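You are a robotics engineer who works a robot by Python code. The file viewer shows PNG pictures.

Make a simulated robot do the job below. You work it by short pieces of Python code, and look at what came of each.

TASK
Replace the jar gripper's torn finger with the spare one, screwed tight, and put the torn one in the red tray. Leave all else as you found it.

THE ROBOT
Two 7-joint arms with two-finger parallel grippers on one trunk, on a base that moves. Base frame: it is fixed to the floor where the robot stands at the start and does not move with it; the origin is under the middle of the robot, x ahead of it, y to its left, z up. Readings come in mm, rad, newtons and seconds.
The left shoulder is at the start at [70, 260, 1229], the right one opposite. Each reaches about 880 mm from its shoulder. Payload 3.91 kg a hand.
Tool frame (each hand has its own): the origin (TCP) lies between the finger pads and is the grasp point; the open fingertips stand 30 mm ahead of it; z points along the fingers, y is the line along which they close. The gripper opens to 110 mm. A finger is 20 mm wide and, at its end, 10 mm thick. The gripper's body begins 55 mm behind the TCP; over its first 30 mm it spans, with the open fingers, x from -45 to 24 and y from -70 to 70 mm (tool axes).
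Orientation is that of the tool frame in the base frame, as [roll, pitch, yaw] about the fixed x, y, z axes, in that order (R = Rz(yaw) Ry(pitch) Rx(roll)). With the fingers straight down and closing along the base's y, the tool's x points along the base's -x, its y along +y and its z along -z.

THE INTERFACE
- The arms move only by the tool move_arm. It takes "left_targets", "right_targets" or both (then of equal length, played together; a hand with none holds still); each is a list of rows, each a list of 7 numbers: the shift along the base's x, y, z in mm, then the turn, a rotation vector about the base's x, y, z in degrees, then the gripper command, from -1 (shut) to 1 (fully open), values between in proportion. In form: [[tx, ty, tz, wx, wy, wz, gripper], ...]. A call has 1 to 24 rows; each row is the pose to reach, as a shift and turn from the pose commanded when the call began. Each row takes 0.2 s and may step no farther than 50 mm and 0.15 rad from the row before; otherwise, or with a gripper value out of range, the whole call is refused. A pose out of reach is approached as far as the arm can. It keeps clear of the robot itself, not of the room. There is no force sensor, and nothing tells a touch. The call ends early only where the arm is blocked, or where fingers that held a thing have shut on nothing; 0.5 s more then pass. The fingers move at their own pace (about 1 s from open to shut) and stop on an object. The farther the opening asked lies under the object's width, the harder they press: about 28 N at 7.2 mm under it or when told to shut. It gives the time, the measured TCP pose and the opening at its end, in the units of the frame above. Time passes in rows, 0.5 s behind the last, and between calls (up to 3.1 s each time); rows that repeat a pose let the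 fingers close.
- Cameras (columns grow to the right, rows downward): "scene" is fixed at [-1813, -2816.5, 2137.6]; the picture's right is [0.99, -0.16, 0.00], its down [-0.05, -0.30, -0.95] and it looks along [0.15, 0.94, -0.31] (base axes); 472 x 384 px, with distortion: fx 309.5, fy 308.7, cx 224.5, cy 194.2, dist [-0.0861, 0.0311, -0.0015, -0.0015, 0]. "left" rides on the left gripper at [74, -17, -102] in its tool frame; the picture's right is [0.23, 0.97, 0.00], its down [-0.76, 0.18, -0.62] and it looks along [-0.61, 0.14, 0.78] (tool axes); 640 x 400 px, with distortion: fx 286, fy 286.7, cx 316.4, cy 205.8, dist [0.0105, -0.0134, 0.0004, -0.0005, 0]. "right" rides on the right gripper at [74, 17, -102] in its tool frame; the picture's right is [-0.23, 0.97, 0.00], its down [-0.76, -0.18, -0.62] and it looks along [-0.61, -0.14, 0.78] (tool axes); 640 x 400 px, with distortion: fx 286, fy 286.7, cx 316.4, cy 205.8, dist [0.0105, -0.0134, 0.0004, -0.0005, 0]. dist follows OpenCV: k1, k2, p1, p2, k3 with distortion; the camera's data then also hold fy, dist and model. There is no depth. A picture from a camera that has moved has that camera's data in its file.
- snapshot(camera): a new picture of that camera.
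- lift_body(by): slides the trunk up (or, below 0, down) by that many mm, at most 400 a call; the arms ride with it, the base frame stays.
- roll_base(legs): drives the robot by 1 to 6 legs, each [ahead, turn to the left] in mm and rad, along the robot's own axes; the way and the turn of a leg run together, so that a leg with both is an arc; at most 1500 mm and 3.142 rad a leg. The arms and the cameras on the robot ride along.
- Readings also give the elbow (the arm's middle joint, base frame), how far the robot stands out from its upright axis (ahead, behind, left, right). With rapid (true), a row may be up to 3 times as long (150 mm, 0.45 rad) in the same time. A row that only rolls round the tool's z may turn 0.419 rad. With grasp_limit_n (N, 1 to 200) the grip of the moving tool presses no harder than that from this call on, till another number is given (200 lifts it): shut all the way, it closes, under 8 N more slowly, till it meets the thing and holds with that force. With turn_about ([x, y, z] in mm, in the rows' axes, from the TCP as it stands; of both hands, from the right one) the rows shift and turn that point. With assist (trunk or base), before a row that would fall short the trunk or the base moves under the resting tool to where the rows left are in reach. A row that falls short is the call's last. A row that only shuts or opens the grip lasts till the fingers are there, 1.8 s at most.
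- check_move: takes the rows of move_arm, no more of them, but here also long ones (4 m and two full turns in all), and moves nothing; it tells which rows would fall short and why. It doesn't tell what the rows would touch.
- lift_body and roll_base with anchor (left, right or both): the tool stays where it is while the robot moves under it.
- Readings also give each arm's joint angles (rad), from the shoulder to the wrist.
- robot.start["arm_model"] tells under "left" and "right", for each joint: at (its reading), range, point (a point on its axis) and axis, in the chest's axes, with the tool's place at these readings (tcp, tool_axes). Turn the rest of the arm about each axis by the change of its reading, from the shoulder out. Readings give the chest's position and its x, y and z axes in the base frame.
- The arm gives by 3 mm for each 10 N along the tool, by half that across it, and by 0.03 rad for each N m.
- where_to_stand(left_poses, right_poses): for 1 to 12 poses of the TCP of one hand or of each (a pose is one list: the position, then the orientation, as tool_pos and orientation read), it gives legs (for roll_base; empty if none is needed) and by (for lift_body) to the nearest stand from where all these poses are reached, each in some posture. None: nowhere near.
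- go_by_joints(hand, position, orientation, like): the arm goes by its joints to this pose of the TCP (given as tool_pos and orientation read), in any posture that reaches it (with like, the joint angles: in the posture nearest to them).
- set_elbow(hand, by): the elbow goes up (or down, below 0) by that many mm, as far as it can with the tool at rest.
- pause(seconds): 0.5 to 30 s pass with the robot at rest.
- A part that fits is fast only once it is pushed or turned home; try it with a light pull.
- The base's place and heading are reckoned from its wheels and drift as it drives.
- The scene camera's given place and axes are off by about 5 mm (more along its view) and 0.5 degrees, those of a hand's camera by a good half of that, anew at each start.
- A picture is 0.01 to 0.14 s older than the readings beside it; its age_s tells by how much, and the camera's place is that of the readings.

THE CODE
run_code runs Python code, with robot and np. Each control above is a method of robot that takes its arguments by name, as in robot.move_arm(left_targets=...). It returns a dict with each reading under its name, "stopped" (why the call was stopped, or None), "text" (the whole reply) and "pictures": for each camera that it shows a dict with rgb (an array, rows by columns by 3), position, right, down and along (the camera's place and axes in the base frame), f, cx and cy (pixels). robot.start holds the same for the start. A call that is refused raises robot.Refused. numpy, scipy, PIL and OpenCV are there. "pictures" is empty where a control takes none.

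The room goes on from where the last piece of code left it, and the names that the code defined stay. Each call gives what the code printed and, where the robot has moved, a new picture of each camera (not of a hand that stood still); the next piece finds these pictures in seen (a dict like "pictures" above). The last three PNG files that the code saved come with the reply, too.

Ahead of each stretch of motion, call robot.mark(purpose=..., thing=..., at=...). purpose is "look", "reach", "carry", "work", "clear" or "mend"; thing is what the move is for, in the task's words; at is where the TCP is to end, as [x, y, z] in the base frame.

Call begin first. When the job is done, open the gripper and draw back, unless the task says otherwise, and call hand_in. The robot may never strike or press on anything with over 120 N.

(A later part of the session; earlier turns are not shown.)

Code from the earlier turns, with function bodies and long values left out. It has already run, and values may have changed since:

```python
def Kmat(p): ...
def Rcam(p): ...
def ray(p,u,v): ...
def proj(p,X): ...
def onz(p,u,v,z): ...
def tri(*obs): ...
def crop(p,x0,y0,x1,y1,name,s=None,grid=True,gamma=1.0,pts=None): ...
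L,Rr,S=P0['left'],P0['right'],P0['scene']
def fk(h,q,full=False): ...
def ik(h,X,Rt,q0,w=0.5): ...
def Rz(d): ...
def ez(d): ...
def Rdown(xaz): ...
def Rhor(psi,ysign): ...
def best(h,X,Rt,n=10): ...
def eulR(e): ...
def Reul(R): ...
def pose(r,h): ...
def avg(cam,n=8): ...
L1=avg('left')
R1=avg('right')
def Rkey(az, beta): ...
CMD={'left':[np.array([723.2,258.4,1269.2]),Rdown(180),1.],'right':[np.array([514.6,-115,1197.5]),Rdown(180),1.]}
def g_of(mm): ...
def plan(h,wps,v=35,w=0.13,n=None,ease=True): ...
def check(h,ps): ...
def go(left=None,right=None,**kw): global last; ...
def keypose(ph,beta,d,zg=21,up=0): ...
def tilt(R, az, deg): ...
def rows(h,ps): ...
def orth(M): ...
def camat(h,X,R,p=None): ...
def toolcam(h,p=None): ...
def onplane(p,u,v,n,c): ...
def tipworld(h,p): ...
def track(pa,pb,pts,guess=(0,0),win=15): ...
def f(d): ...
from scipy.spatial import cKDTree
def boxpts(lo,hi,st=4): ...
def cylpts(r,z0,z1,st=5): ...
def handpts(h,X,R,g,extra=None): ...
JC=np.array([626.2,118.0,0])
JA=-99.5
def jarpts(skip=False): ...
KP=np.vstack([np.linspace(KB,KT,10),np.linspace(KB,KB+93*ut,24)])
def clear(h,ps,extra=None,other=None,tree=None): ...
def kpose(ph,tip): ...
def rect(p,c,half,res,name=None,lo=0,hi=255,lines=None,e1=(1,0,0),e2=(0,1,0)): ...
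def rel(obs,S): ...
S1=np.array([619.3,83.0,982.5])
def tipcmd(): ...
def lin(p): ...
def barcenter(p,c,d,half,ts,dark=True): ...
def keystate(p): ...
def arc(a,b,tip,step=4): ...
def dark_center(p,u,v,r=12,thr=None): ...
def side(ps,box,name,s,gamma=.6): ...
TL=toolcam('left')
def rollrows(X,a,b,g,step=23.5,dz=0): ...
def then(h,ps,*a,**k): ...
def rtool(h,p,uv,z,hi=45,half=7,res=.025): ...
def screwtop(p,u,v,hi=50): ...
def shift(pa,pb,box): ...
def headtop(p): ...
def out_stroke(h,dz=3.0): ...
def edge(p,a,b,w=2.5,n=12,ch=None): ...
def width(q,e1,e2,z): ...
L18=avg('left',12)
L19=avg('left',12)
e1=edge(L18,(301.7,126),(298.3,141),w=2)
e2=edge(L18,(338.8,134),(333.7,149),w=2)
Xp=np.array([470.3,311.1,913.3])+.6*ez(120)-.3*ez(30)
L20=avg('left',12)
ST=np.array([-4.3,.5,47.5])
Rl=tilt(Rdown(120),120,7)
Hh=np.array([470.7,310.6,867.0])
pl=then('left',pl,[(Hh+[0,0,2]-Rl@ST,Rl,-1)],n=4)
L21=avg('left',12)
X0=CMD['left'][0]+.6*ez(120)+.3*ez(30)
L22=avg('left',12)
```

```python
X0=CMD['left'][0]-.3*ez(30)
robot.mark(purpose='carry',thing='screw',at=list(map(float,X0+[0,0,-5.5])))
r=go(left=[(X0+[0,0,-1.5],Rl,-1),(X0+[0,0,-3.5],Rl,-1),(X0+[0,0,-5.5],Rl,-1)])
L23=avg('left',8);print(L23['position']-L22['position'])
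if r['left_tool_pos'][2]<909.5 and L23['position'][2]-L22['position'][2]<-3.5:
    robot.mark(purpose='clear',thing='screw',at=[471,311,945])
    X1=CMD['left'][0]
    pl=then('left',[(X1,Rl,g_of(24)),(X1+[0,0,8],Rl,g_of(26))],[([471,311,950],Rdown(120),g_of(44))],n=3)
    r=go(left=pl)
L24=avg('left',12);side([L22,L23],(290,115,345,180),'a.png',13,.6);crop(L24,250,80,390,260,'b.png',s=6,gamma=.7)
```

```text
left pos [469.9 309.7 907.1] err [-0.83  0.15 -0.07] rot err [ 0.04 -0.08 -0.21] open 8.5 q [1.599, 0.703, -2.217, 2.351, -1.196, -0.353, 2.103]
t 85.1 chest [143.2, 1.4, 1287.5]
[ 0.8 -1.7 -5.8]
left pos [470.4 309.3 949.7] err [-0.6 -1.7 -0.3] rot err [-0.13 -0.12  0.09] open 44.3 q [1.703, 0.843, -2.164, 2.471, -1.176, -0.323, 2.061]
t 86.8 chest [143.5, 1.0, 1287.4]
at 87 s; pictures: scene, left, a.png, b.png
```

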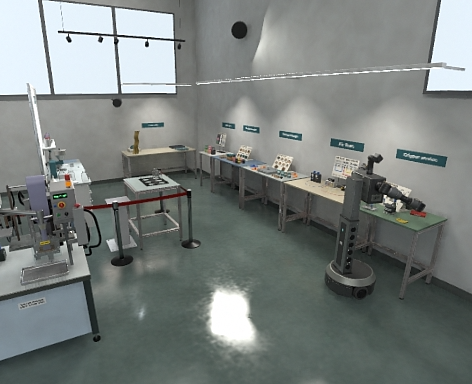

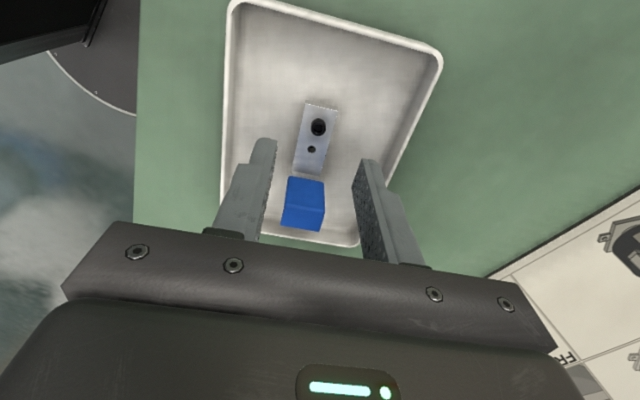

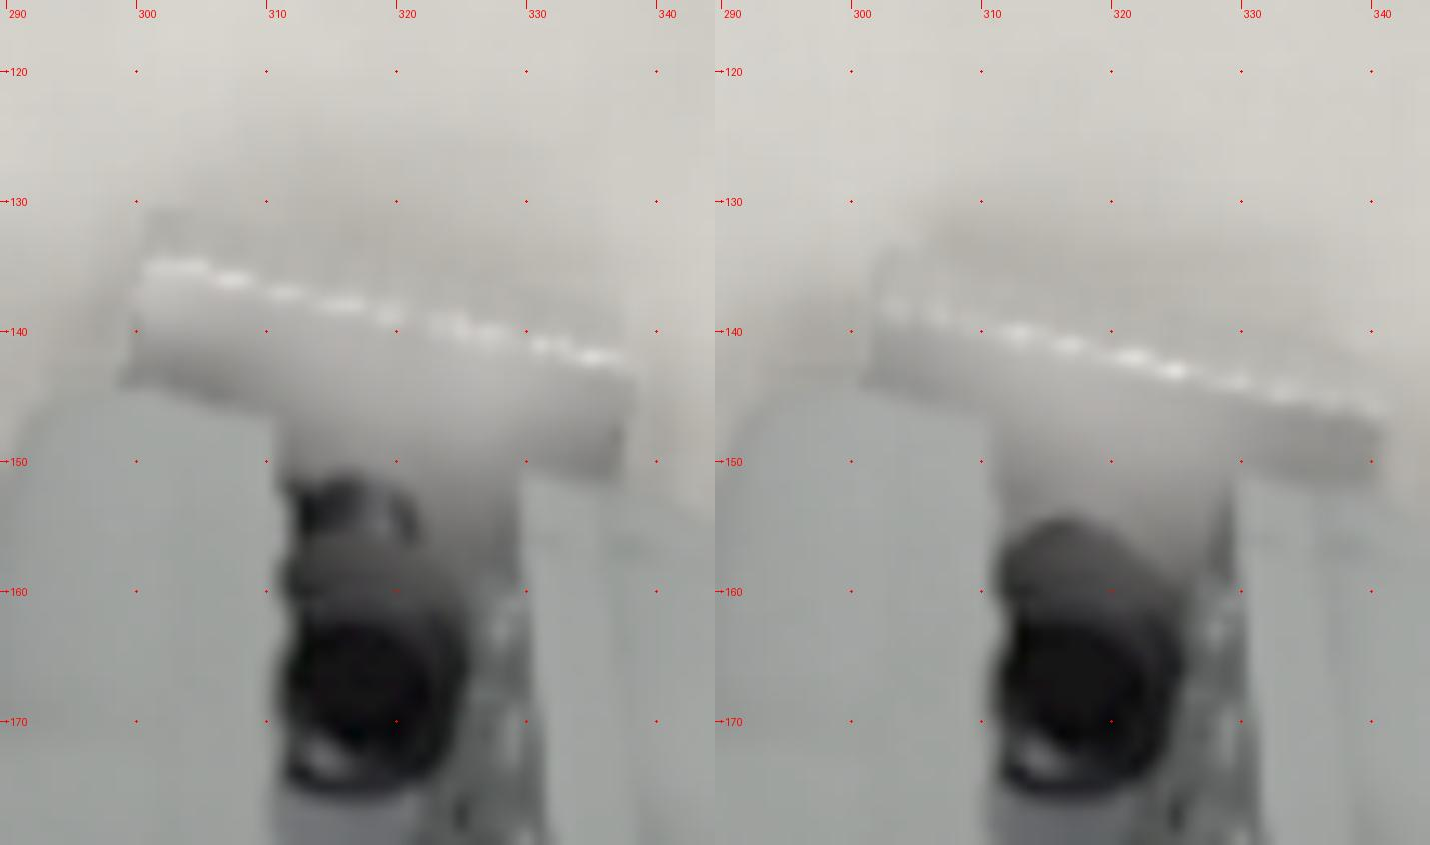

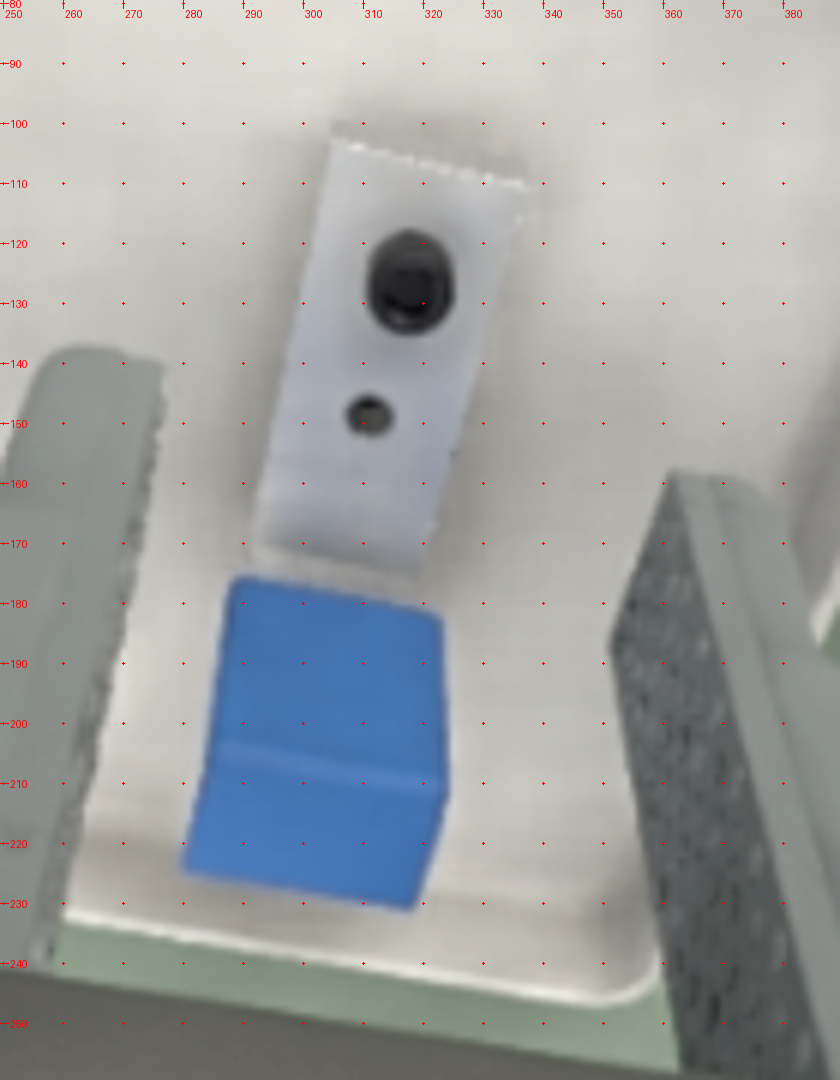

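```python
SC=np.array([620.4,83.8,974.7])   # screw axis at the foot's top, in the left arm's commanded frame
Rt_=tilt(Rdown(80.5),80.5,22);Pg=SC+44*ez(-99.5)+[0,0,33];Xt=Pg-Rt_[:,2]*18
G44=g_of(44)
pr=plan('right',[([712,-20,1035],Rhor(98,-1),-1),([712,-150,1040],Rhor(88,-1),-1)],v=25)
pl=plan('left',[([480,270,1010],Rdown(115),G44),([550,100,1070],tilt(Rdown(95),80.5,12),G44),(Xt+[0,0,42]-Rt_[:,2]*6,Rt_,G44)])
clear('right',pr,KP,pl);clear('left',pl,None,pr)
Rr_=tilt(Rdown(-15),-15,22);Xr=np.array([893,20,865.5+2.7+33])-Rr_[:,2]*18
full=then('left',pl,[(Xt,Rt_,0),(Xt+[0,0,60],Rt_,0),([760,20,1060],tilt(Rdown(20),20,22),0),(Xr+[0,0,50],Rr_,0),(Xr,Rr_,0)])
check('left',full);print(Xt,Xr)
print([onz(L1,*uv,z) for z in (885,890) for uv in [(171,85),(107,131),(140,163),(205,122)]])
crop(R1,370,195,480,260,'a.png',s=8,gamma=.7)
```

```text
right clearance jar/table/other hand
[[ 20  32  47  66  87 108 131 143]
 [ 99 106 107 109 110 111 111 111]
 [274 277 274 266 254 240 226 203]]
left clearance jar/table/other hand
[[105  90  78  68  42  12  11  25  44  22  18  20]
 [ 77 105 125 139 152 163 171 176 178 180 181 181]
 [296 299 295 286 274 260 246 221 187 150 115  98]]
left left hand would fall short: row 2, 3 (row 2: joint 3, 4 at its end (1 is at the shoulder); short by 8.0 mm and 0.0 rad; another posture of the arm reaches the last pose; with assist the robot looks for a place from which the rows are in reach)
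[ 612.03   33.75 1024.39] [886.49  21.75 917.89]
[array([834.38,  41.69, 885.  ]), array([943.01, -76.61, 885.  ]), array([999.06, -28.23, 885.  ]), array([885.8 ,  94.92, 885.  ]), array([832.47,  43.73, 890.  ]), array([939.98, -73.34, 890.  ]), array([995.45, -25.46, 890.  ]), array([883.36,  96.42, 890.  ])]
at 87 s; pictures: scene, a.png
```

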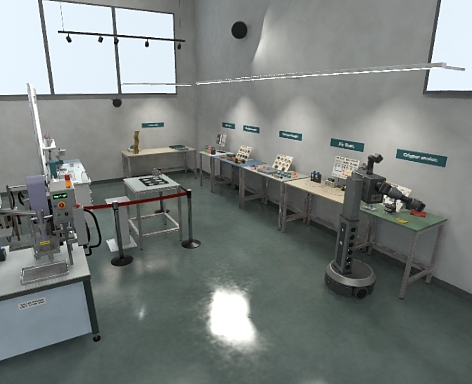

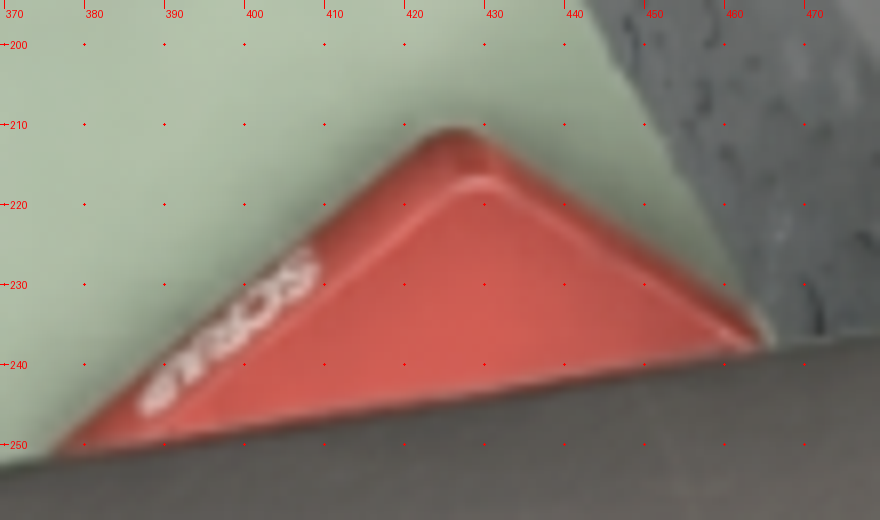

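```python
pl=plan('left',[([490,255,972],Rdown(118),G44),([500,160,1035],tilt(Rdown(108),80.5,5),G44),([555,80,1070],tilt(Rdown(92),80.5,14),G44),(Xt+[0,0,42]-Rt_[:,2]*6,Rt_,G44)])
clear('left',pl,None,pr)
Xr=np.array([897,32,865.5+2.7+33])-Rr_[:,2]*18
full=then('left',pl,[(Xt,Rt_,0),(Xt+[0,0,60],Rt_,0),([760,20,1060],tilt(Rdown(20),20,22),0),(Xr+[0,0,50],Rr_,0),(Xr,Rr_,0)])
t=robot.check_move(left_targets=rows('left',pl))['text'];print(t);check('left',full)
assert 'every row' in t
robot.mark(purpose='reach',thing='torn finger',at=list(map(float,Xt)))
r=go(left=pl,right=pr)
L25=avg('left',8);R25=avg('right',8)
crop(L25,220,60,420,260,'a.png',s=5,gamma=.7)
```

```text
left clearance jar/table/other hand
[[ 97  67  40  32  29  13  11  28  39  20  18  20]
 [ 66  77  91 109 128 144 158 170 177 179 181 181]
 [289 280 271 262 256 251 240 216 182 148 114  98]]
every row is in reach
left every row is in reach
left pos [ 611.8   30.6 1071.6] err [ 0.15 -0.94 -0.35] rot err [-0.06  0.31  0.01] open 44.3 q [2.037, -0.257, -2.112, 1.639, -1.299, 0.449, 1.574]
right pos [ 711.  -150.7 1039.8] err [-1.  -0.7 -0.2] rot err [0.11 0.23 0.34] open 4.3 q [0.995, 0.778, -1.34, 1.447, -0.237, 0.873, -0.597]
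t 89.7 chest [143.3, 1.1, 1287.8]
at 90 s; pictures: scene, right, left, a.png
```

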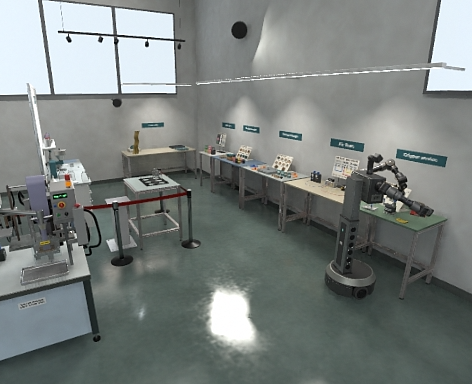

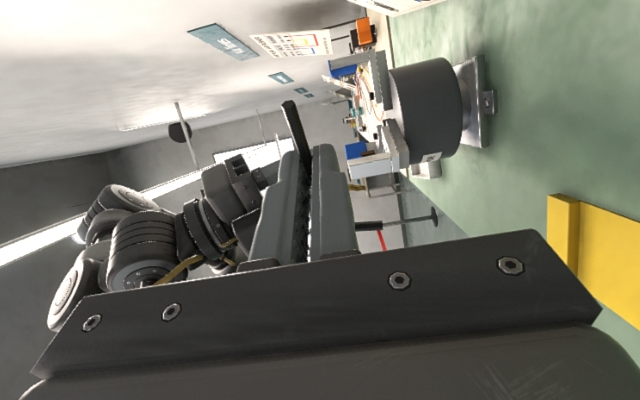

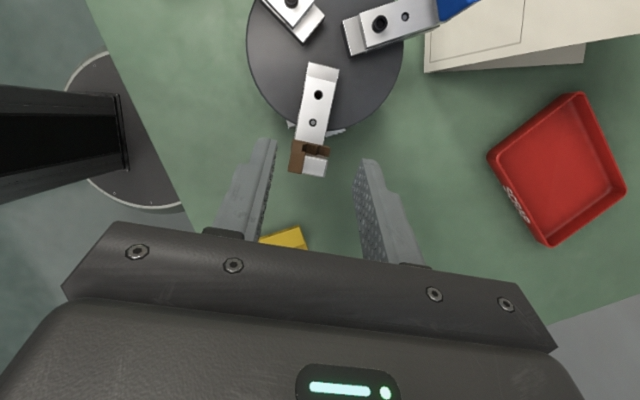

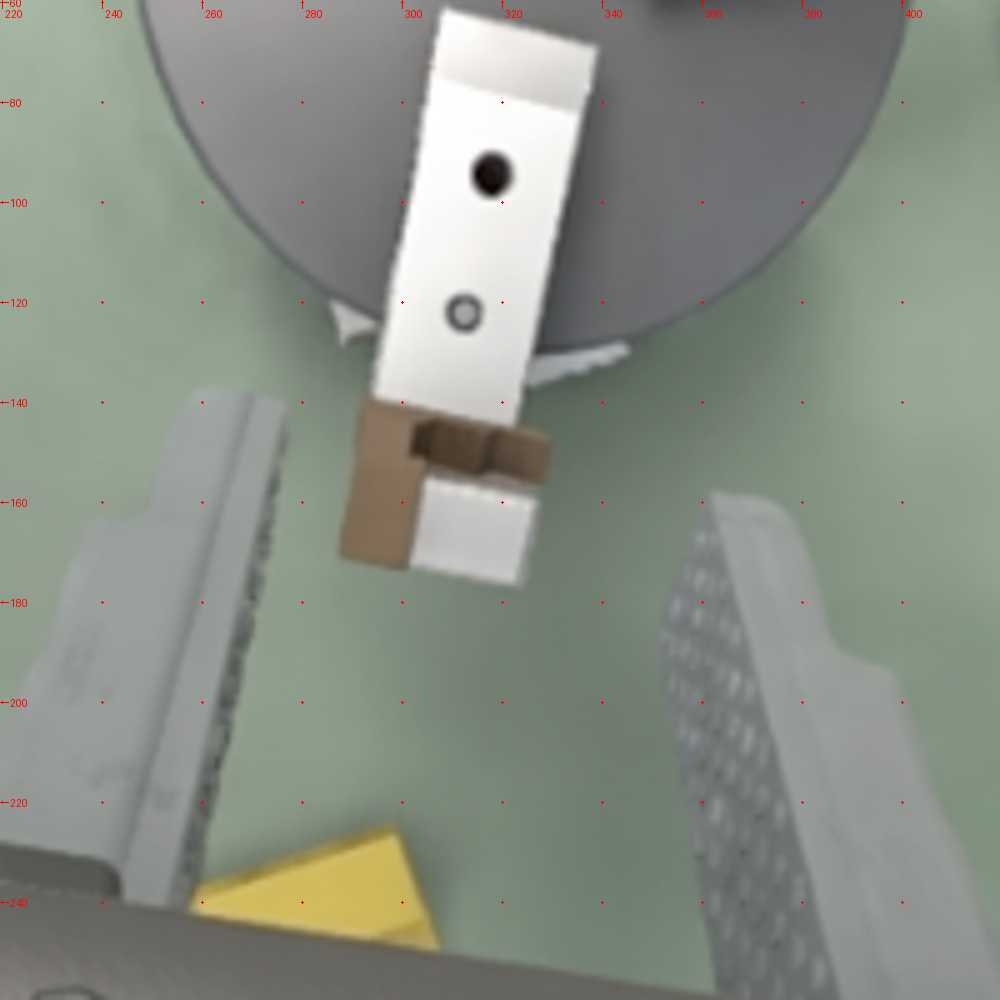

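```python
hA=onz(L25,317.9,94.3,972);pA=onz(L25,312.4,122,972);print(hA,pA,np.linalg.norm(hA-pA),np.degrees(np.arctan2(*(hA-pA)[[1,0]])))
print(width(L25,edge(L25,(295,135),(305,80)),edge(L25,(323.3,141),(335,86)),972))
tw=tipworld('left',L25);lat=(pA-tw)@ez(-9.5);print(tw,'lateral',lat,'along',(hA-tw)@ez(80.5))
print('tray',tri((L25,488,156),(L1,171,85)),tri((L25,551,247),(L1,107,131)),[onz(L25,*uv,885) for uv in [(488,156),(551,247),(626,190),(583,93)]])
Xt2=Xt+np.clip(lat,-3,3)*ez(-9.5)
pl=plan('left',[(Xt2,Rt_,g_of(38))],v=18);pl+=[(Xt2,Rt_,-1)]
r=go(left=pl)
L26=avg('left',8);crop(L26,220,60,420,260,'a.png',s=5,gamma=.7)
```

```text
[616.93  81.04 972.  ] [613.79  61.55 972.  ] 19.74257658478503 80.83055402375773
(22.02, 80.7)
[ 612.09   40.03 1040.1 ] lateral -1.875191390999546 along 41.244666727454415
tray (array([846.02,  29.24, 850.99]), [1.77, 1.77]) (array([953.02, -86.8 , 866.81]), [1.49, 1.49]) [array([820.02,  33.7 , 885.  ]), array([931.96, -77.06, 885.  ]), array([1011.24,    0.25,  885.  ]), array([914.76, 106.16, 885.  ])]
left pos [ 610.6   32.  1024.7] err [ 0.42 -2.06  0.31] rot err [ 0.19 -0.28 -0.1 ] open 24.9 q [1.951, -0.279, -2.175, 1.634, -1.25, 0.365, 1.618]
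t 91.5 chest [143.2, 1.0, 1287.2]
at 92 s; pictures: scene, left, a.png
```

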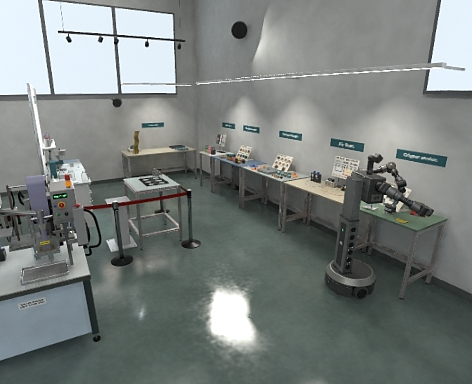

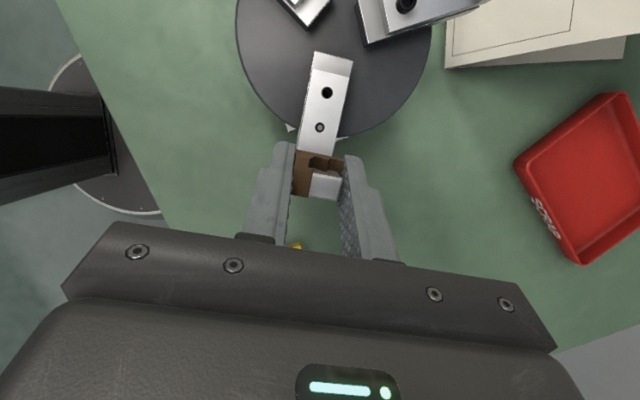

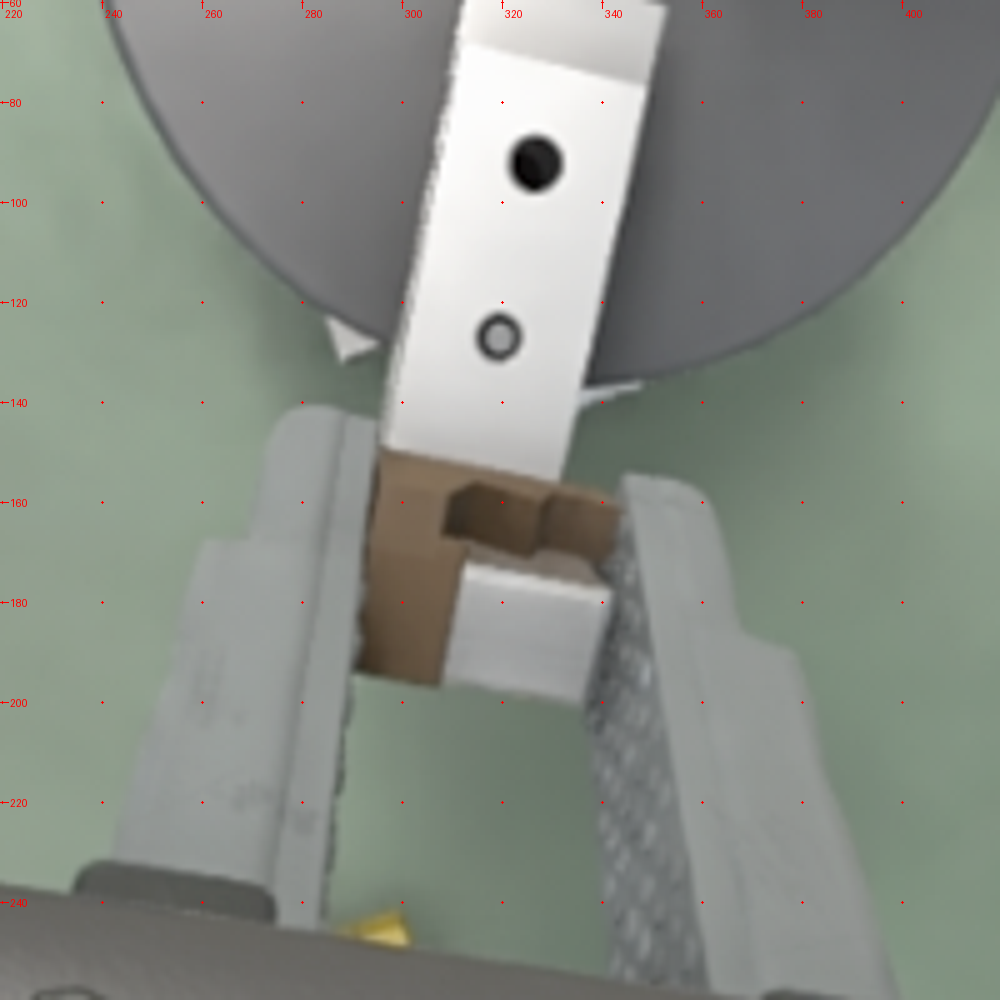

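```python
robot.mark(purpose='carry',thing='torn finger',at=list(map(float,Xr)))
r=go(left=[(Xt2+[0,0,z],Rt_,-1) for z in (2,5,9,14,22,30)])
L27=avg('left',4);R27=avg('right',6)
crop(L27,220,30,420,230,'a.png',s=4,gamma=.7);crop(R27,310,90,430,210,'b.png',s=7,gamma=.7)
print(onz(R1,426,210.5,859.4),onz(R1,429.5,216.5,885))
```

```text
left pos [ 609.9   34.4 1054.5] err [-0.28  0.34  0.11] rot err [ 0.07 -0.26 -0.1 ] open 24.9 q [2.011, -0.258, -2.131, 1.66, -1.278, 0.408, 1.606]
t 93.0 chest [144.0, -0.8, 1288.9]
[843.38  32.94 859.4 ] [836.69  31.95 885.  ]
at 93 s; pictures: scene, left, a.png, b.png
```

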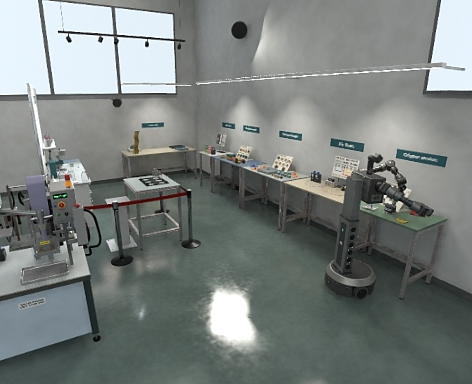

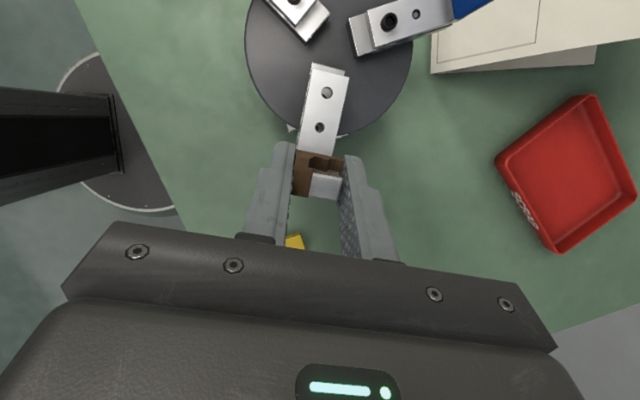

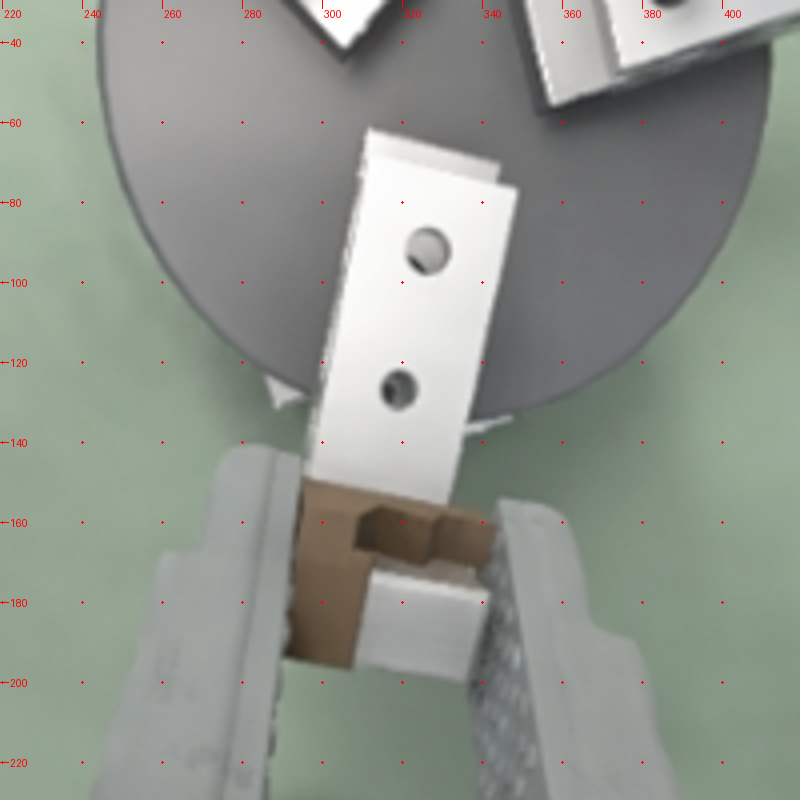

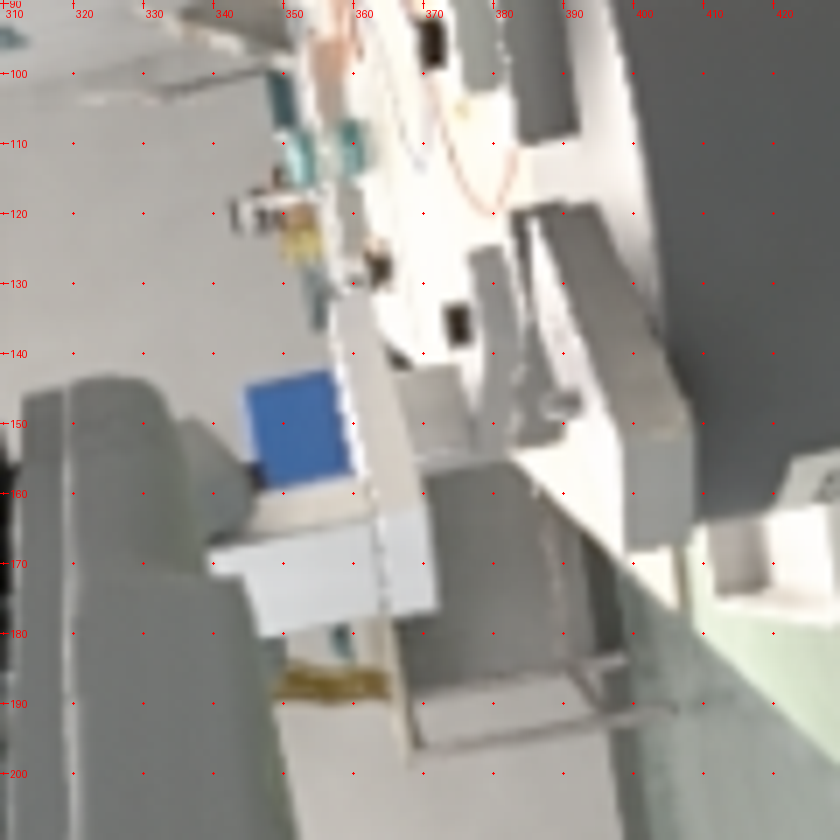

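```python
top,e=tri((L1,183,219),(S,290+731/6,130+360/6));print(top,e)
b0=np.array([749,119,859.]);b1=np.array([696,540,859.]);dv=(b1-b0)/np.linalg.norm(b1-b0)
top2=onplane(L1,183,219,dv,dv@b0);print(top2)
SH=np.array([b0+(top-b0)*a+(b1-b0)*b for a in np.linspace(0,1,50) for b in np.linspace(0,1,60)])
JT2=cKDTree(np.vstack([jarpts(True),SH]))
FPW=np.vstack([boxpts([25,-11,966.7],[88,11,974.7]),boxpts([70,-12,974],[88,12,1024])])@Rz(JA).T+JC
FP=(FPW-Xt)@Rt_
Xr=np.array([898,24,859.4+2+8+33])-Rr_[:,2]*18
pl=plan('left',[([690,15,1066],tilt(Rdown(52),52,22),-1),([810,15,1035],tilt(Rdown(5),5,22),-1),(Xr+[0,0,42],Rr_,-1)])
clear('left',pl,FP,tree=JT2);clear('left',[(Xr,Rr_,0)],FP,tree=JT2)
t=robot.check_move(left_targets=rows('left',pl+[(Xr,Rr_,-1)]))['text'];print(t)
assert 'every row' in t and min(JT2.query(handpts('left',*p,FP))[0].min() for p in pl)>15
r=go(left=pl)
L28=avg('left',4)
```

```text
[ 898.5   139.47 1105.58] [9.47, 9.47]
[ 900.62  138.09 1116.22]
left clearance jar/table/other hand
[[ 34  39  50  60  71  84  87  82  84  84  80  69  48  27  20]
 [140 145 148 149 149 148 144 140 134 127 120 107  86  59  44]
 [ 87  75  67  62  60  59  57  56  57  60  67  78  92 110 120]]
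left clearance jar/table/other hand
[[ 16]
 [  2]
 [120]]
every row is in reach
left pos [889.9  22.7 960.9] err [-1.59 -3.05 -0.19] rot err [ 0.   -0.12  0.  ] open 25.2 q [1.532, -0.251, -2.293, 0.456, -0.827, 0.367, -0.822]
t 96.6 chest [143.9, -0.3, 1288.6]
at 97 s; pictures: scene, left
```

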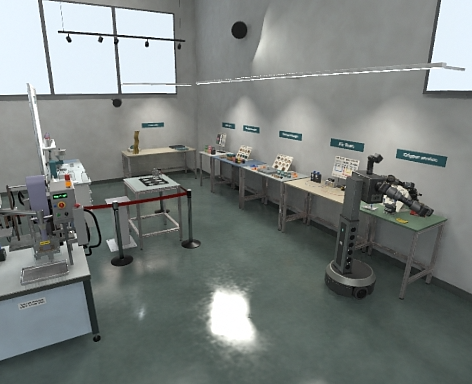

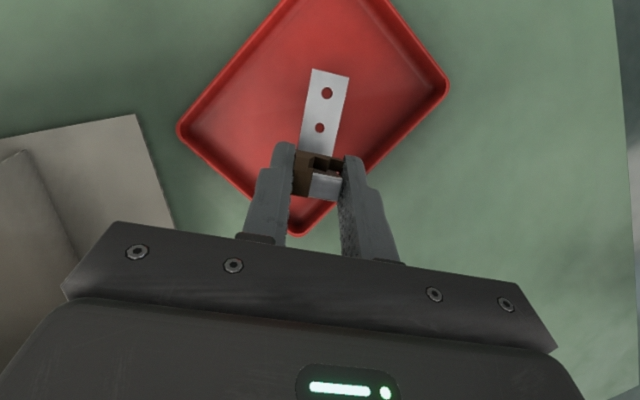

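```python
print([onz(L28,*uv,883) for uv in [(177,130),(297,236),(449,86)]],tipworld('left',L28))
Xr2=Xr+[3,-1,0]
pl=[(Xr2+[0,0,z],Rr_,-1) for z in (32,18,8,3,0)]
r=go(left=pl)
assert not r['stopped'] and r['left_tool_pos'][2]<923.5
robot.mark(purpose='clear',thing='torn finger',at=list(map(float,Xr2+[-25,0,70])))
pl=then('left',[(Xr2,Rr_,g_of(40))],[(Xr2+[-8,0,38],Rr_,g_of(40)),(Xr2+[-25,-2,70],Rr_,G44)],v=25)
r=go(left=pl)
```

```text
[array([918.38, 105.69, 883.  ]), array([837.14,  33.04, 883.  ]), array([937.41, -77.03, 883.  ])] [897.4   19.57 929.4 ]
left pos [893.2  22.8 920.2] err [-1.29 -1.95  1.11] rot err [ 0.   -0.12  0.06] open 25.2 q [1.424, -0.318, -2.555, 0.3, -0.66, 0.529, -0.675]
t 97.8 chest [144.0, -0.8, 1289.1]
left pos [869.7  22.4 989.6] err [ 0.21 -0.35  0.51] rot err [ 0.05 -0.13  0.08] open 43.8 q [1.644, -0.136, -2.162, 0.784, -0.883, 0.194, -0.744]
t 100.0 chest [144.1, -0.6, 1288.5]
at 100 s; pictures: scene, left
```

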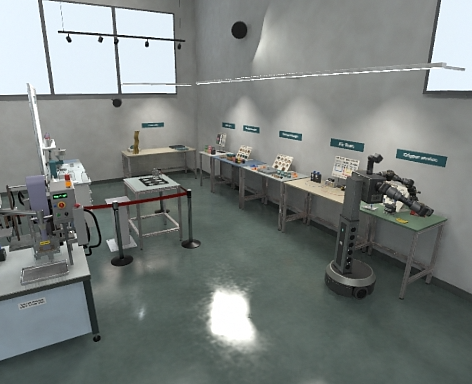

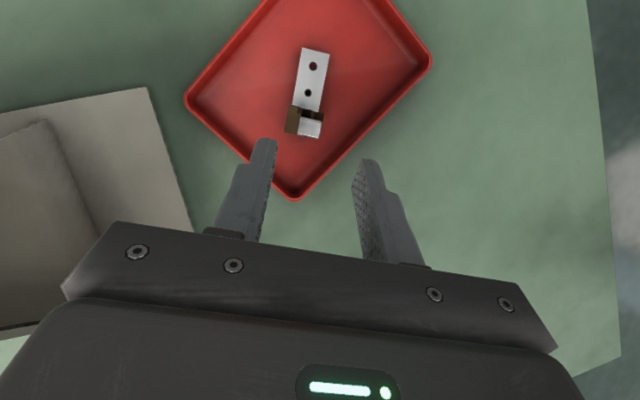

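```python
pB=onz(L24,311,148.7,866.5);print(pB,width(L24,edge(L24,(292.5,163),(303.5,108)),edge(L24,(321,168),(335.5,116)),866.5))
Rs_=tilt(Rdown(120),120,22);HS=np.array([470.4,311.6,974.7-104.5]);Xsp=HS-44*ez(120)+[0,0,33]-Rs_[:,2]*18;print(Xsp)
pl=plan('left',[([800,12,1050],tilt(Rdown(8),8,22),G44),([670,25,1085],tilt(Rdown(60),60,22),G44),([535,115,1075],tilt(Rdown(100),100,22),G44),([485,235,1020],tilt(Rdown(118),118,22),G44),(Xsp+[0,0,42]-Rs_[:,2]*6,Rs_,G44)],v=42,w=.135)
clear('left',pl,tree=JT2);clear('left',[(Xsp,Rs_,G44)],tree=JT2)
t=robot.check_move(left_targets=rows('left',pl+[(Xsp,Rs_,-1)]))['text'];print(t,len(pl))
```

```text
[480.24 292.05 866.5 ] (21.86, 120.1)
[495.77 267.66 919.89]
left clearance jar/table/other hand
[[ 44  64  83  90 102  94  86  80  81  88  88  87  78  64  42  24  15  47  38  36  32]
 [111 135 153 164 172 179 185 190 193 194 194 193 192 189 186 182 170 152 129  97  77]
 [ 99  82  70  64  62  64  68  73  77  82  89 104 128 158 191 224 262 302 325 327 324]]
left clearance jar/table/other hand
[[ 17]
 [ 29]
 [313]]
every row is in reach 21
at 100 s; pictures: scene
```

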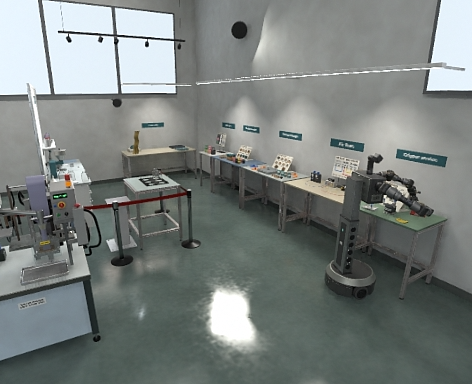

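```python
TS=18
Rs_=tilt(Rdown(120),120,TS);Xsp=HS-44*ez(120)+[0,0,33]-Rs_[:,2]*18
pl=plan('left',[([800,12,1050],tilt(Rdown(8),8,22),G44),([665,20,1085],tilt(Rdown(60),60,22),G44),([525,105,1080],tilt(Rdown(100),100,22),G44),([478,230,1022],tilt(Rdown(118),118,20),G44),(Xsp+[0,0,42]-Rs_[:,2]*4,Rs_,G44)],v=42,w=.135)
clear('left',pl,tree=JT2);clear('left',[(Xsp,Rs_,G44)],tree=JT2)
t=robot.check_move(left_targets=rows('left',pl+[(Xsp,Rs_,-1)]))['text'];print(t,len(pl))
assert 'every row' in t
robot.mark(purpose='reach',thing='spare finger',at=list(map(float,Xsp)))
r=go(left=pl)
L29=avg('left',8);crop(L29,220,50,420,250,'a.png',s=5,gamma=.7)
```

```text
left clearance jar/table/other hand
[[ 44  65  83  91 101  94  86  82  85  90  88  88  84  70  46  32  24  54  40  41  40]
 [111 135 154 164 172 179 185 190 193 194 194 194 193 192 190 186 172 151 127  95  76]
 [ 99  82  69  63  62  64  68  72  76  80  88 105 131 163 196 230 270 310 334 341 342]]
left clearance jar/table/other hand
[[ 27]
 [ 30]
 [330]]
every row is in reach 21
left pos [495.6 267.  964. ] err [-0.2  -0.61 -2.12] rot err [0.09 0.28 0.04] open 43.8 q [1.813, 0.394, -2.267, 2.285, -1.199, 0.016, 2.295]
t 104.7 chest [144.1, -1.4, 1288.9]
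at 105 s; pictures: scene, left, a.png
```

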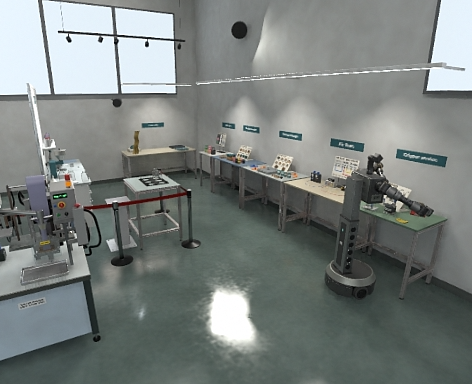

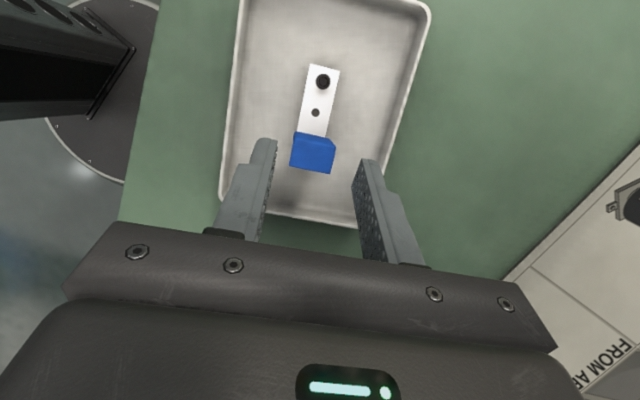

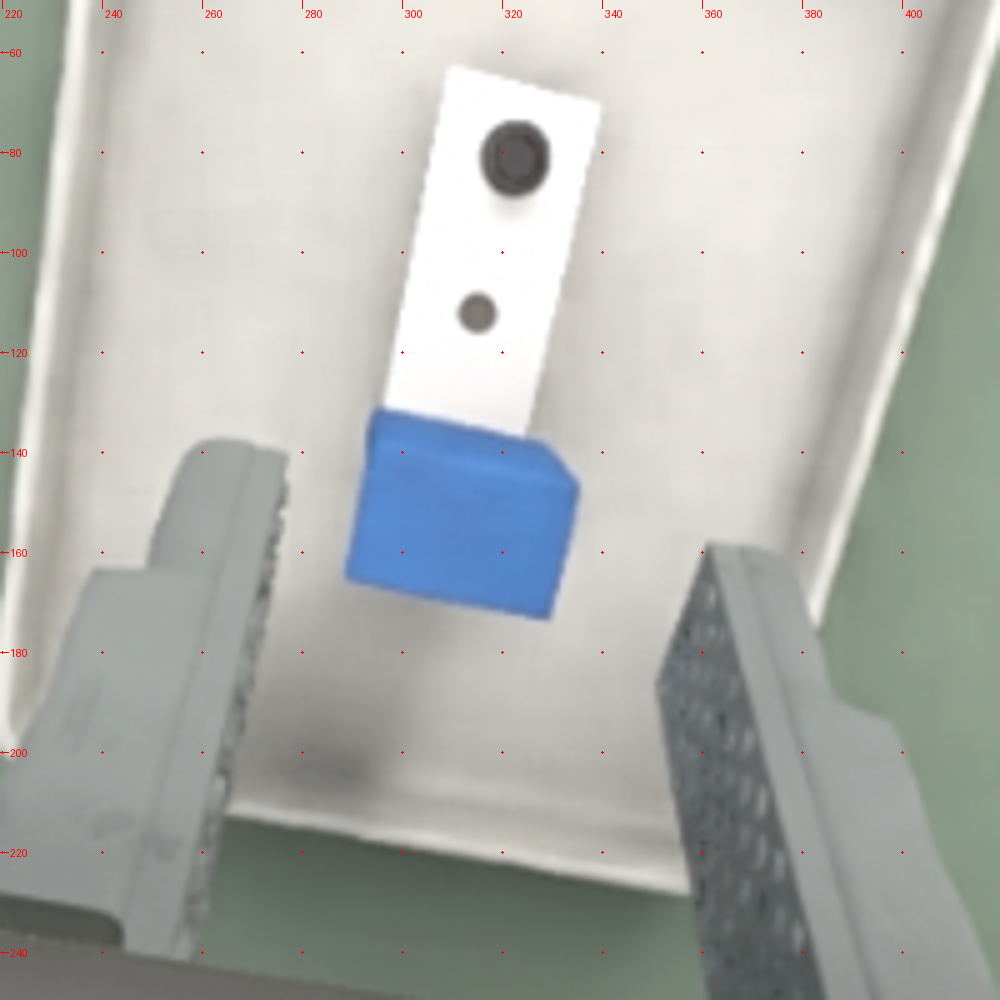

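```python
pB=onz(L29,315,112,866.5);tw=tipworld('left',L29);lat=(pB-tw)@ez(30);print(pB,tw,lat,(pB-tw)@ez(120))
Xsp2=Xsp+np.clip(lat,-2,2)*.8*ez(30)+2*ez(120)
pl=plan('left',[(Xsp2,Rs_,g_of(36))],v=18);pl+=[(Xsp2,Rs_,g_of(36)),(Xsp2,Rs_,-1)]
r=go(left=pl);L30=avg('left',8);r30=r
assert 22<r['left_opening']<28
robot.mark(purpose='carry',thing='spare finger',at=[612,36,1025])
r=go(left=plan('left',[(Xsp2+[-3,0,45],Rs_,-1)],v=15))
L31=avg('left',8);side([L30,L31],(270,40,380,210),'a.png',6,.8)
```

```text
[478.55 293.08 866.5 ] [492.03 272.74 932.95] -1.505302771713285 24.350590097997937
left pos [490.9 268.2 918.5] err [-2.24 -1.61 -1.82] rot err [0.15 0.19 0.06] open 25.3 q [1.703, 0.374, -2.313, 2.22, -1.173, -0.089, 2.272]
t 106.6 chest [143.9, 0.1, 1288.0]
left pos [489.2 268.6 964.7] err [-0.94 -1.21 -0.62] rot err [ 0.17  0.26 -0.03] open 25.3 q [1.813, 0.398, -2.264, 2.316, -1.204, 0.005, 2.321]
t 108.0 chest [143.8, 0.2, 1288.0]
at 108 s; pictures: scene, left, a.png
```

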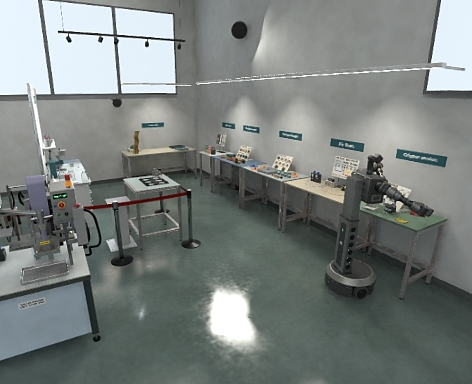

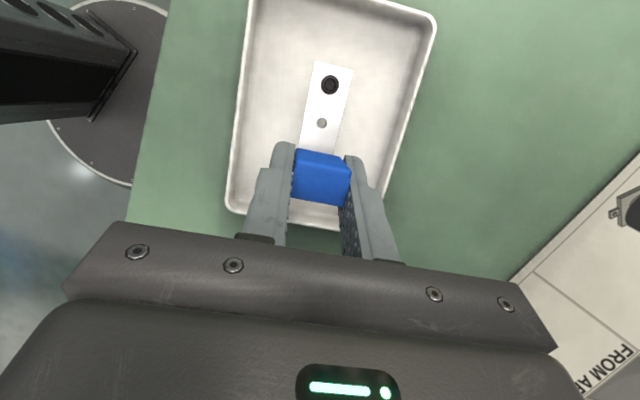

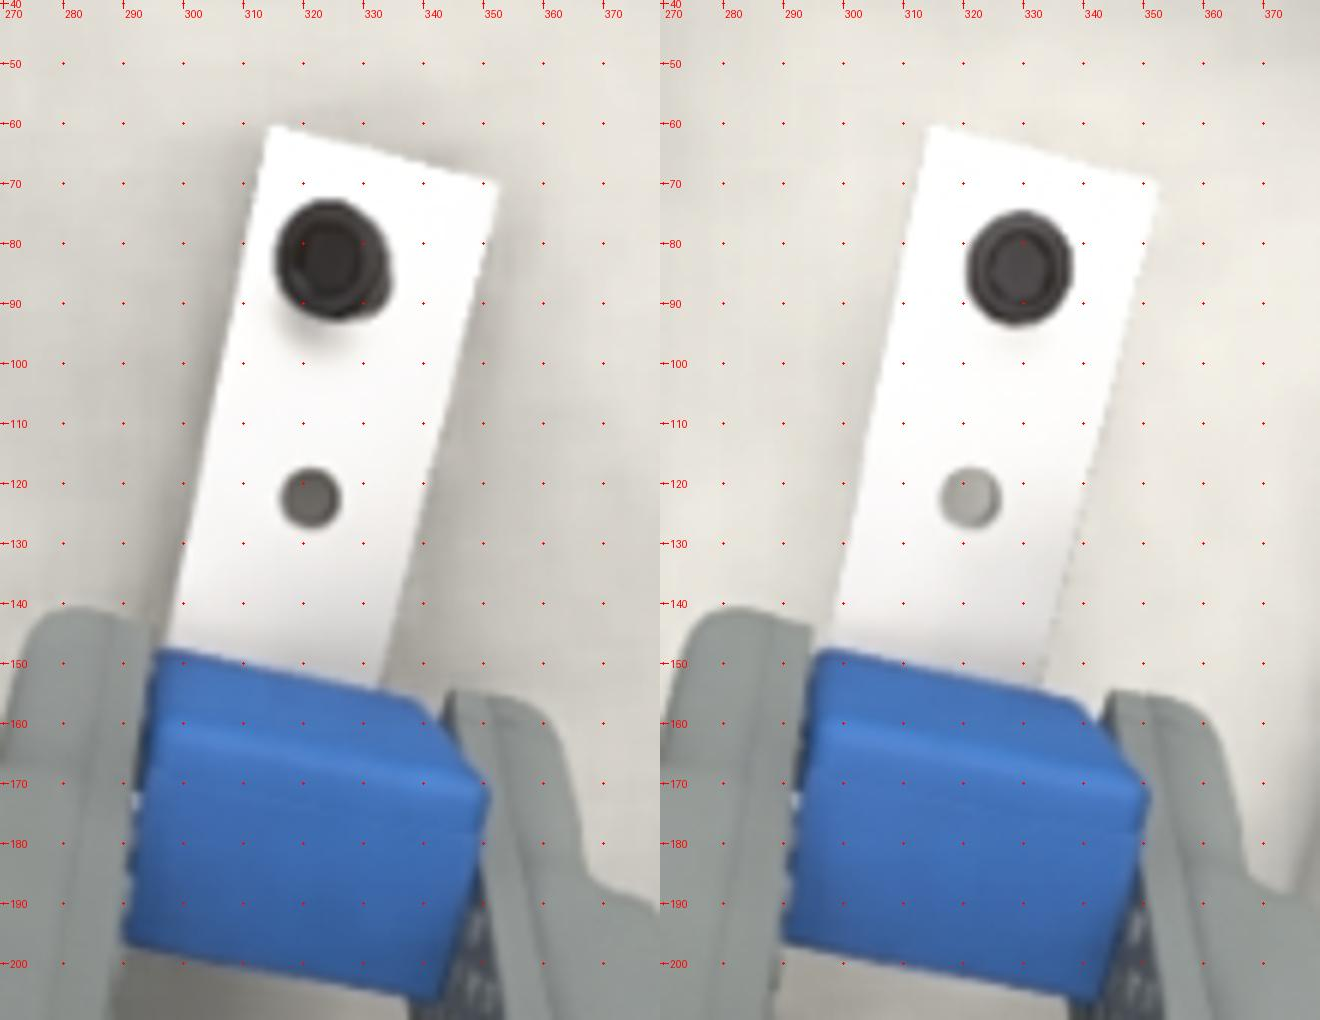

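```python
nz=Rs_.T@np.array([0,0,1.])
PH=onplane(TL,321.2,122.5,nz,-52.3);SHt=onplane(TL,329.4,84.2,nz,-49.3);print(PH,SHt,np.linalg.norm((Rs_@(SHt-PH))[:2]),np.degrees(np.arctan2(*(Rs_@(SHt-PH))[[1,0]])))
nz22=Rt_.T@np.array([0,0,1.]);PHt=onplane(TL,319.3,127,nz22,-52.5);SHtt=onplane(TL,326.7,92.2,nz22,-52.5);print(Xt2+Rt_@PHt,onz(L26,319.3,127,972),np.degrees(np.arctan2(*(Rt_@(SHtt-PHt))[[1,0]])))
PIN=Xt2+Rt_@PHt+[0,-1,0]
Rj=tilt(Rdown(80.7),80.7,TS);Xj=PIN-Rj@PH;print(Xj)
FP2=(np.vstack([FPW,np.linspace(SC-[0,0,14],SC,4)])-Xj)@Rj
pl=plan('left',[([470,215,1020],tilt(Rdown(118),118,TS),-1),([480,110,1062],tilt(Rdown(105),105,TS),-1),([555,45,1062],tilt(Rdown(90),90,TS),-1),(Xj+[0,0,20],Rj,-1)],v=28)
pr=plan('right',[([748,-62,1032],Rhor(97,-1),-1)],n=len(pl))
clear('left',pl,FP2,pr,tree=JT2);clear('right',[pr[-1]],KP,[(Xj,Rj,G44)]);print(proj(camat('right',*pr[-1][:2]),[S1,PIN]))
t=robot.check_move(left_targets=rows('left',pl),right_targets=rows('right',pr))['text'];print(t,len(pl))
```

```text
[10.58  0.47 58.43] [31.32  0.08 62.01] 20.832889281235794 121.06278624792105
[615.1   62.62 971.89] [614.08  60.66 972.  ] 80.33886440249215
[ 610.1    33.95 1024.19]
left clearance jar/table/other hand
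[[ 43  39  36  43  57  61  66  68  54  45  45  40  22  16]
 [ 54  74  91 105 119 130 138 140 140 140 140 137 127 122]
 [343 336 325 304 279 255 231 210 183 153 127 107  84  73]]
right clearance jar/table/other hand
[[ 88]
 [103]
 [ 37]]
[[383.55 179.61]
 [397.99 193.95]]
every row is in reach 14
at 108 s; pictures: scene
```

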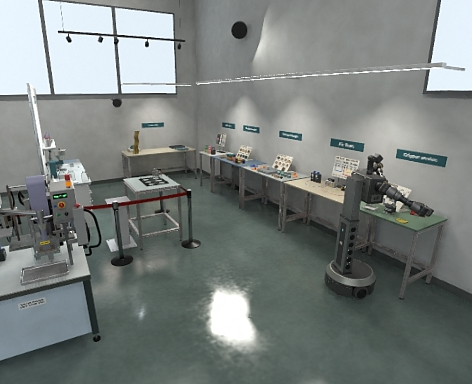

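```python
pl=plan('left',[([470,215,1020],tilt(Rdown(118),118,TS),-1),([480,110,1062],tilt(Rdown(105),105,TS),-1),([555,45,1062],tilt(Rdown(90),90,TS),-1),(Xj+[-3,0,27],Rj,-1)],v=28)
pl+=[(Xj+[0,0,21],Rj,-1),(Xj+[0,0,16],Rj,-1)]
robot.mark(purpose='carry',thing='spare finger',at=list(map(float,Xj)))
r=go(left=pl,right=pr)
L32=avg('left',10);R32=avg('right',10)
crop(L32,270,30,380,170,'a.png',s=8,gamma=1.3);crop(R32,350,145,430,235,'b.png',s=11,gamma=.8)
```

```text
left pos [ 610.7   33.9 1040.2] err [ 0.6  -0.05  0.01] rot err [-0.09 -0.13  0.04] open 25.3 q [2.002, -0.223, -2.157, 1.693, -1.18, 0.377, 1.637]
right pos [ 748.6  -61.3 1032.2] err [0.6 0.7 0.2] rot err [0.02 0.18 0.1 ] open 4.3 q [1.117, 0.485, -1.447, 1.126, -0.3, 1.031, -0.637]
t 111.5 chest [144.2, 0.1, 1288.5]
at 112 s; pictures: scene, right, left, a.png, b.png
```

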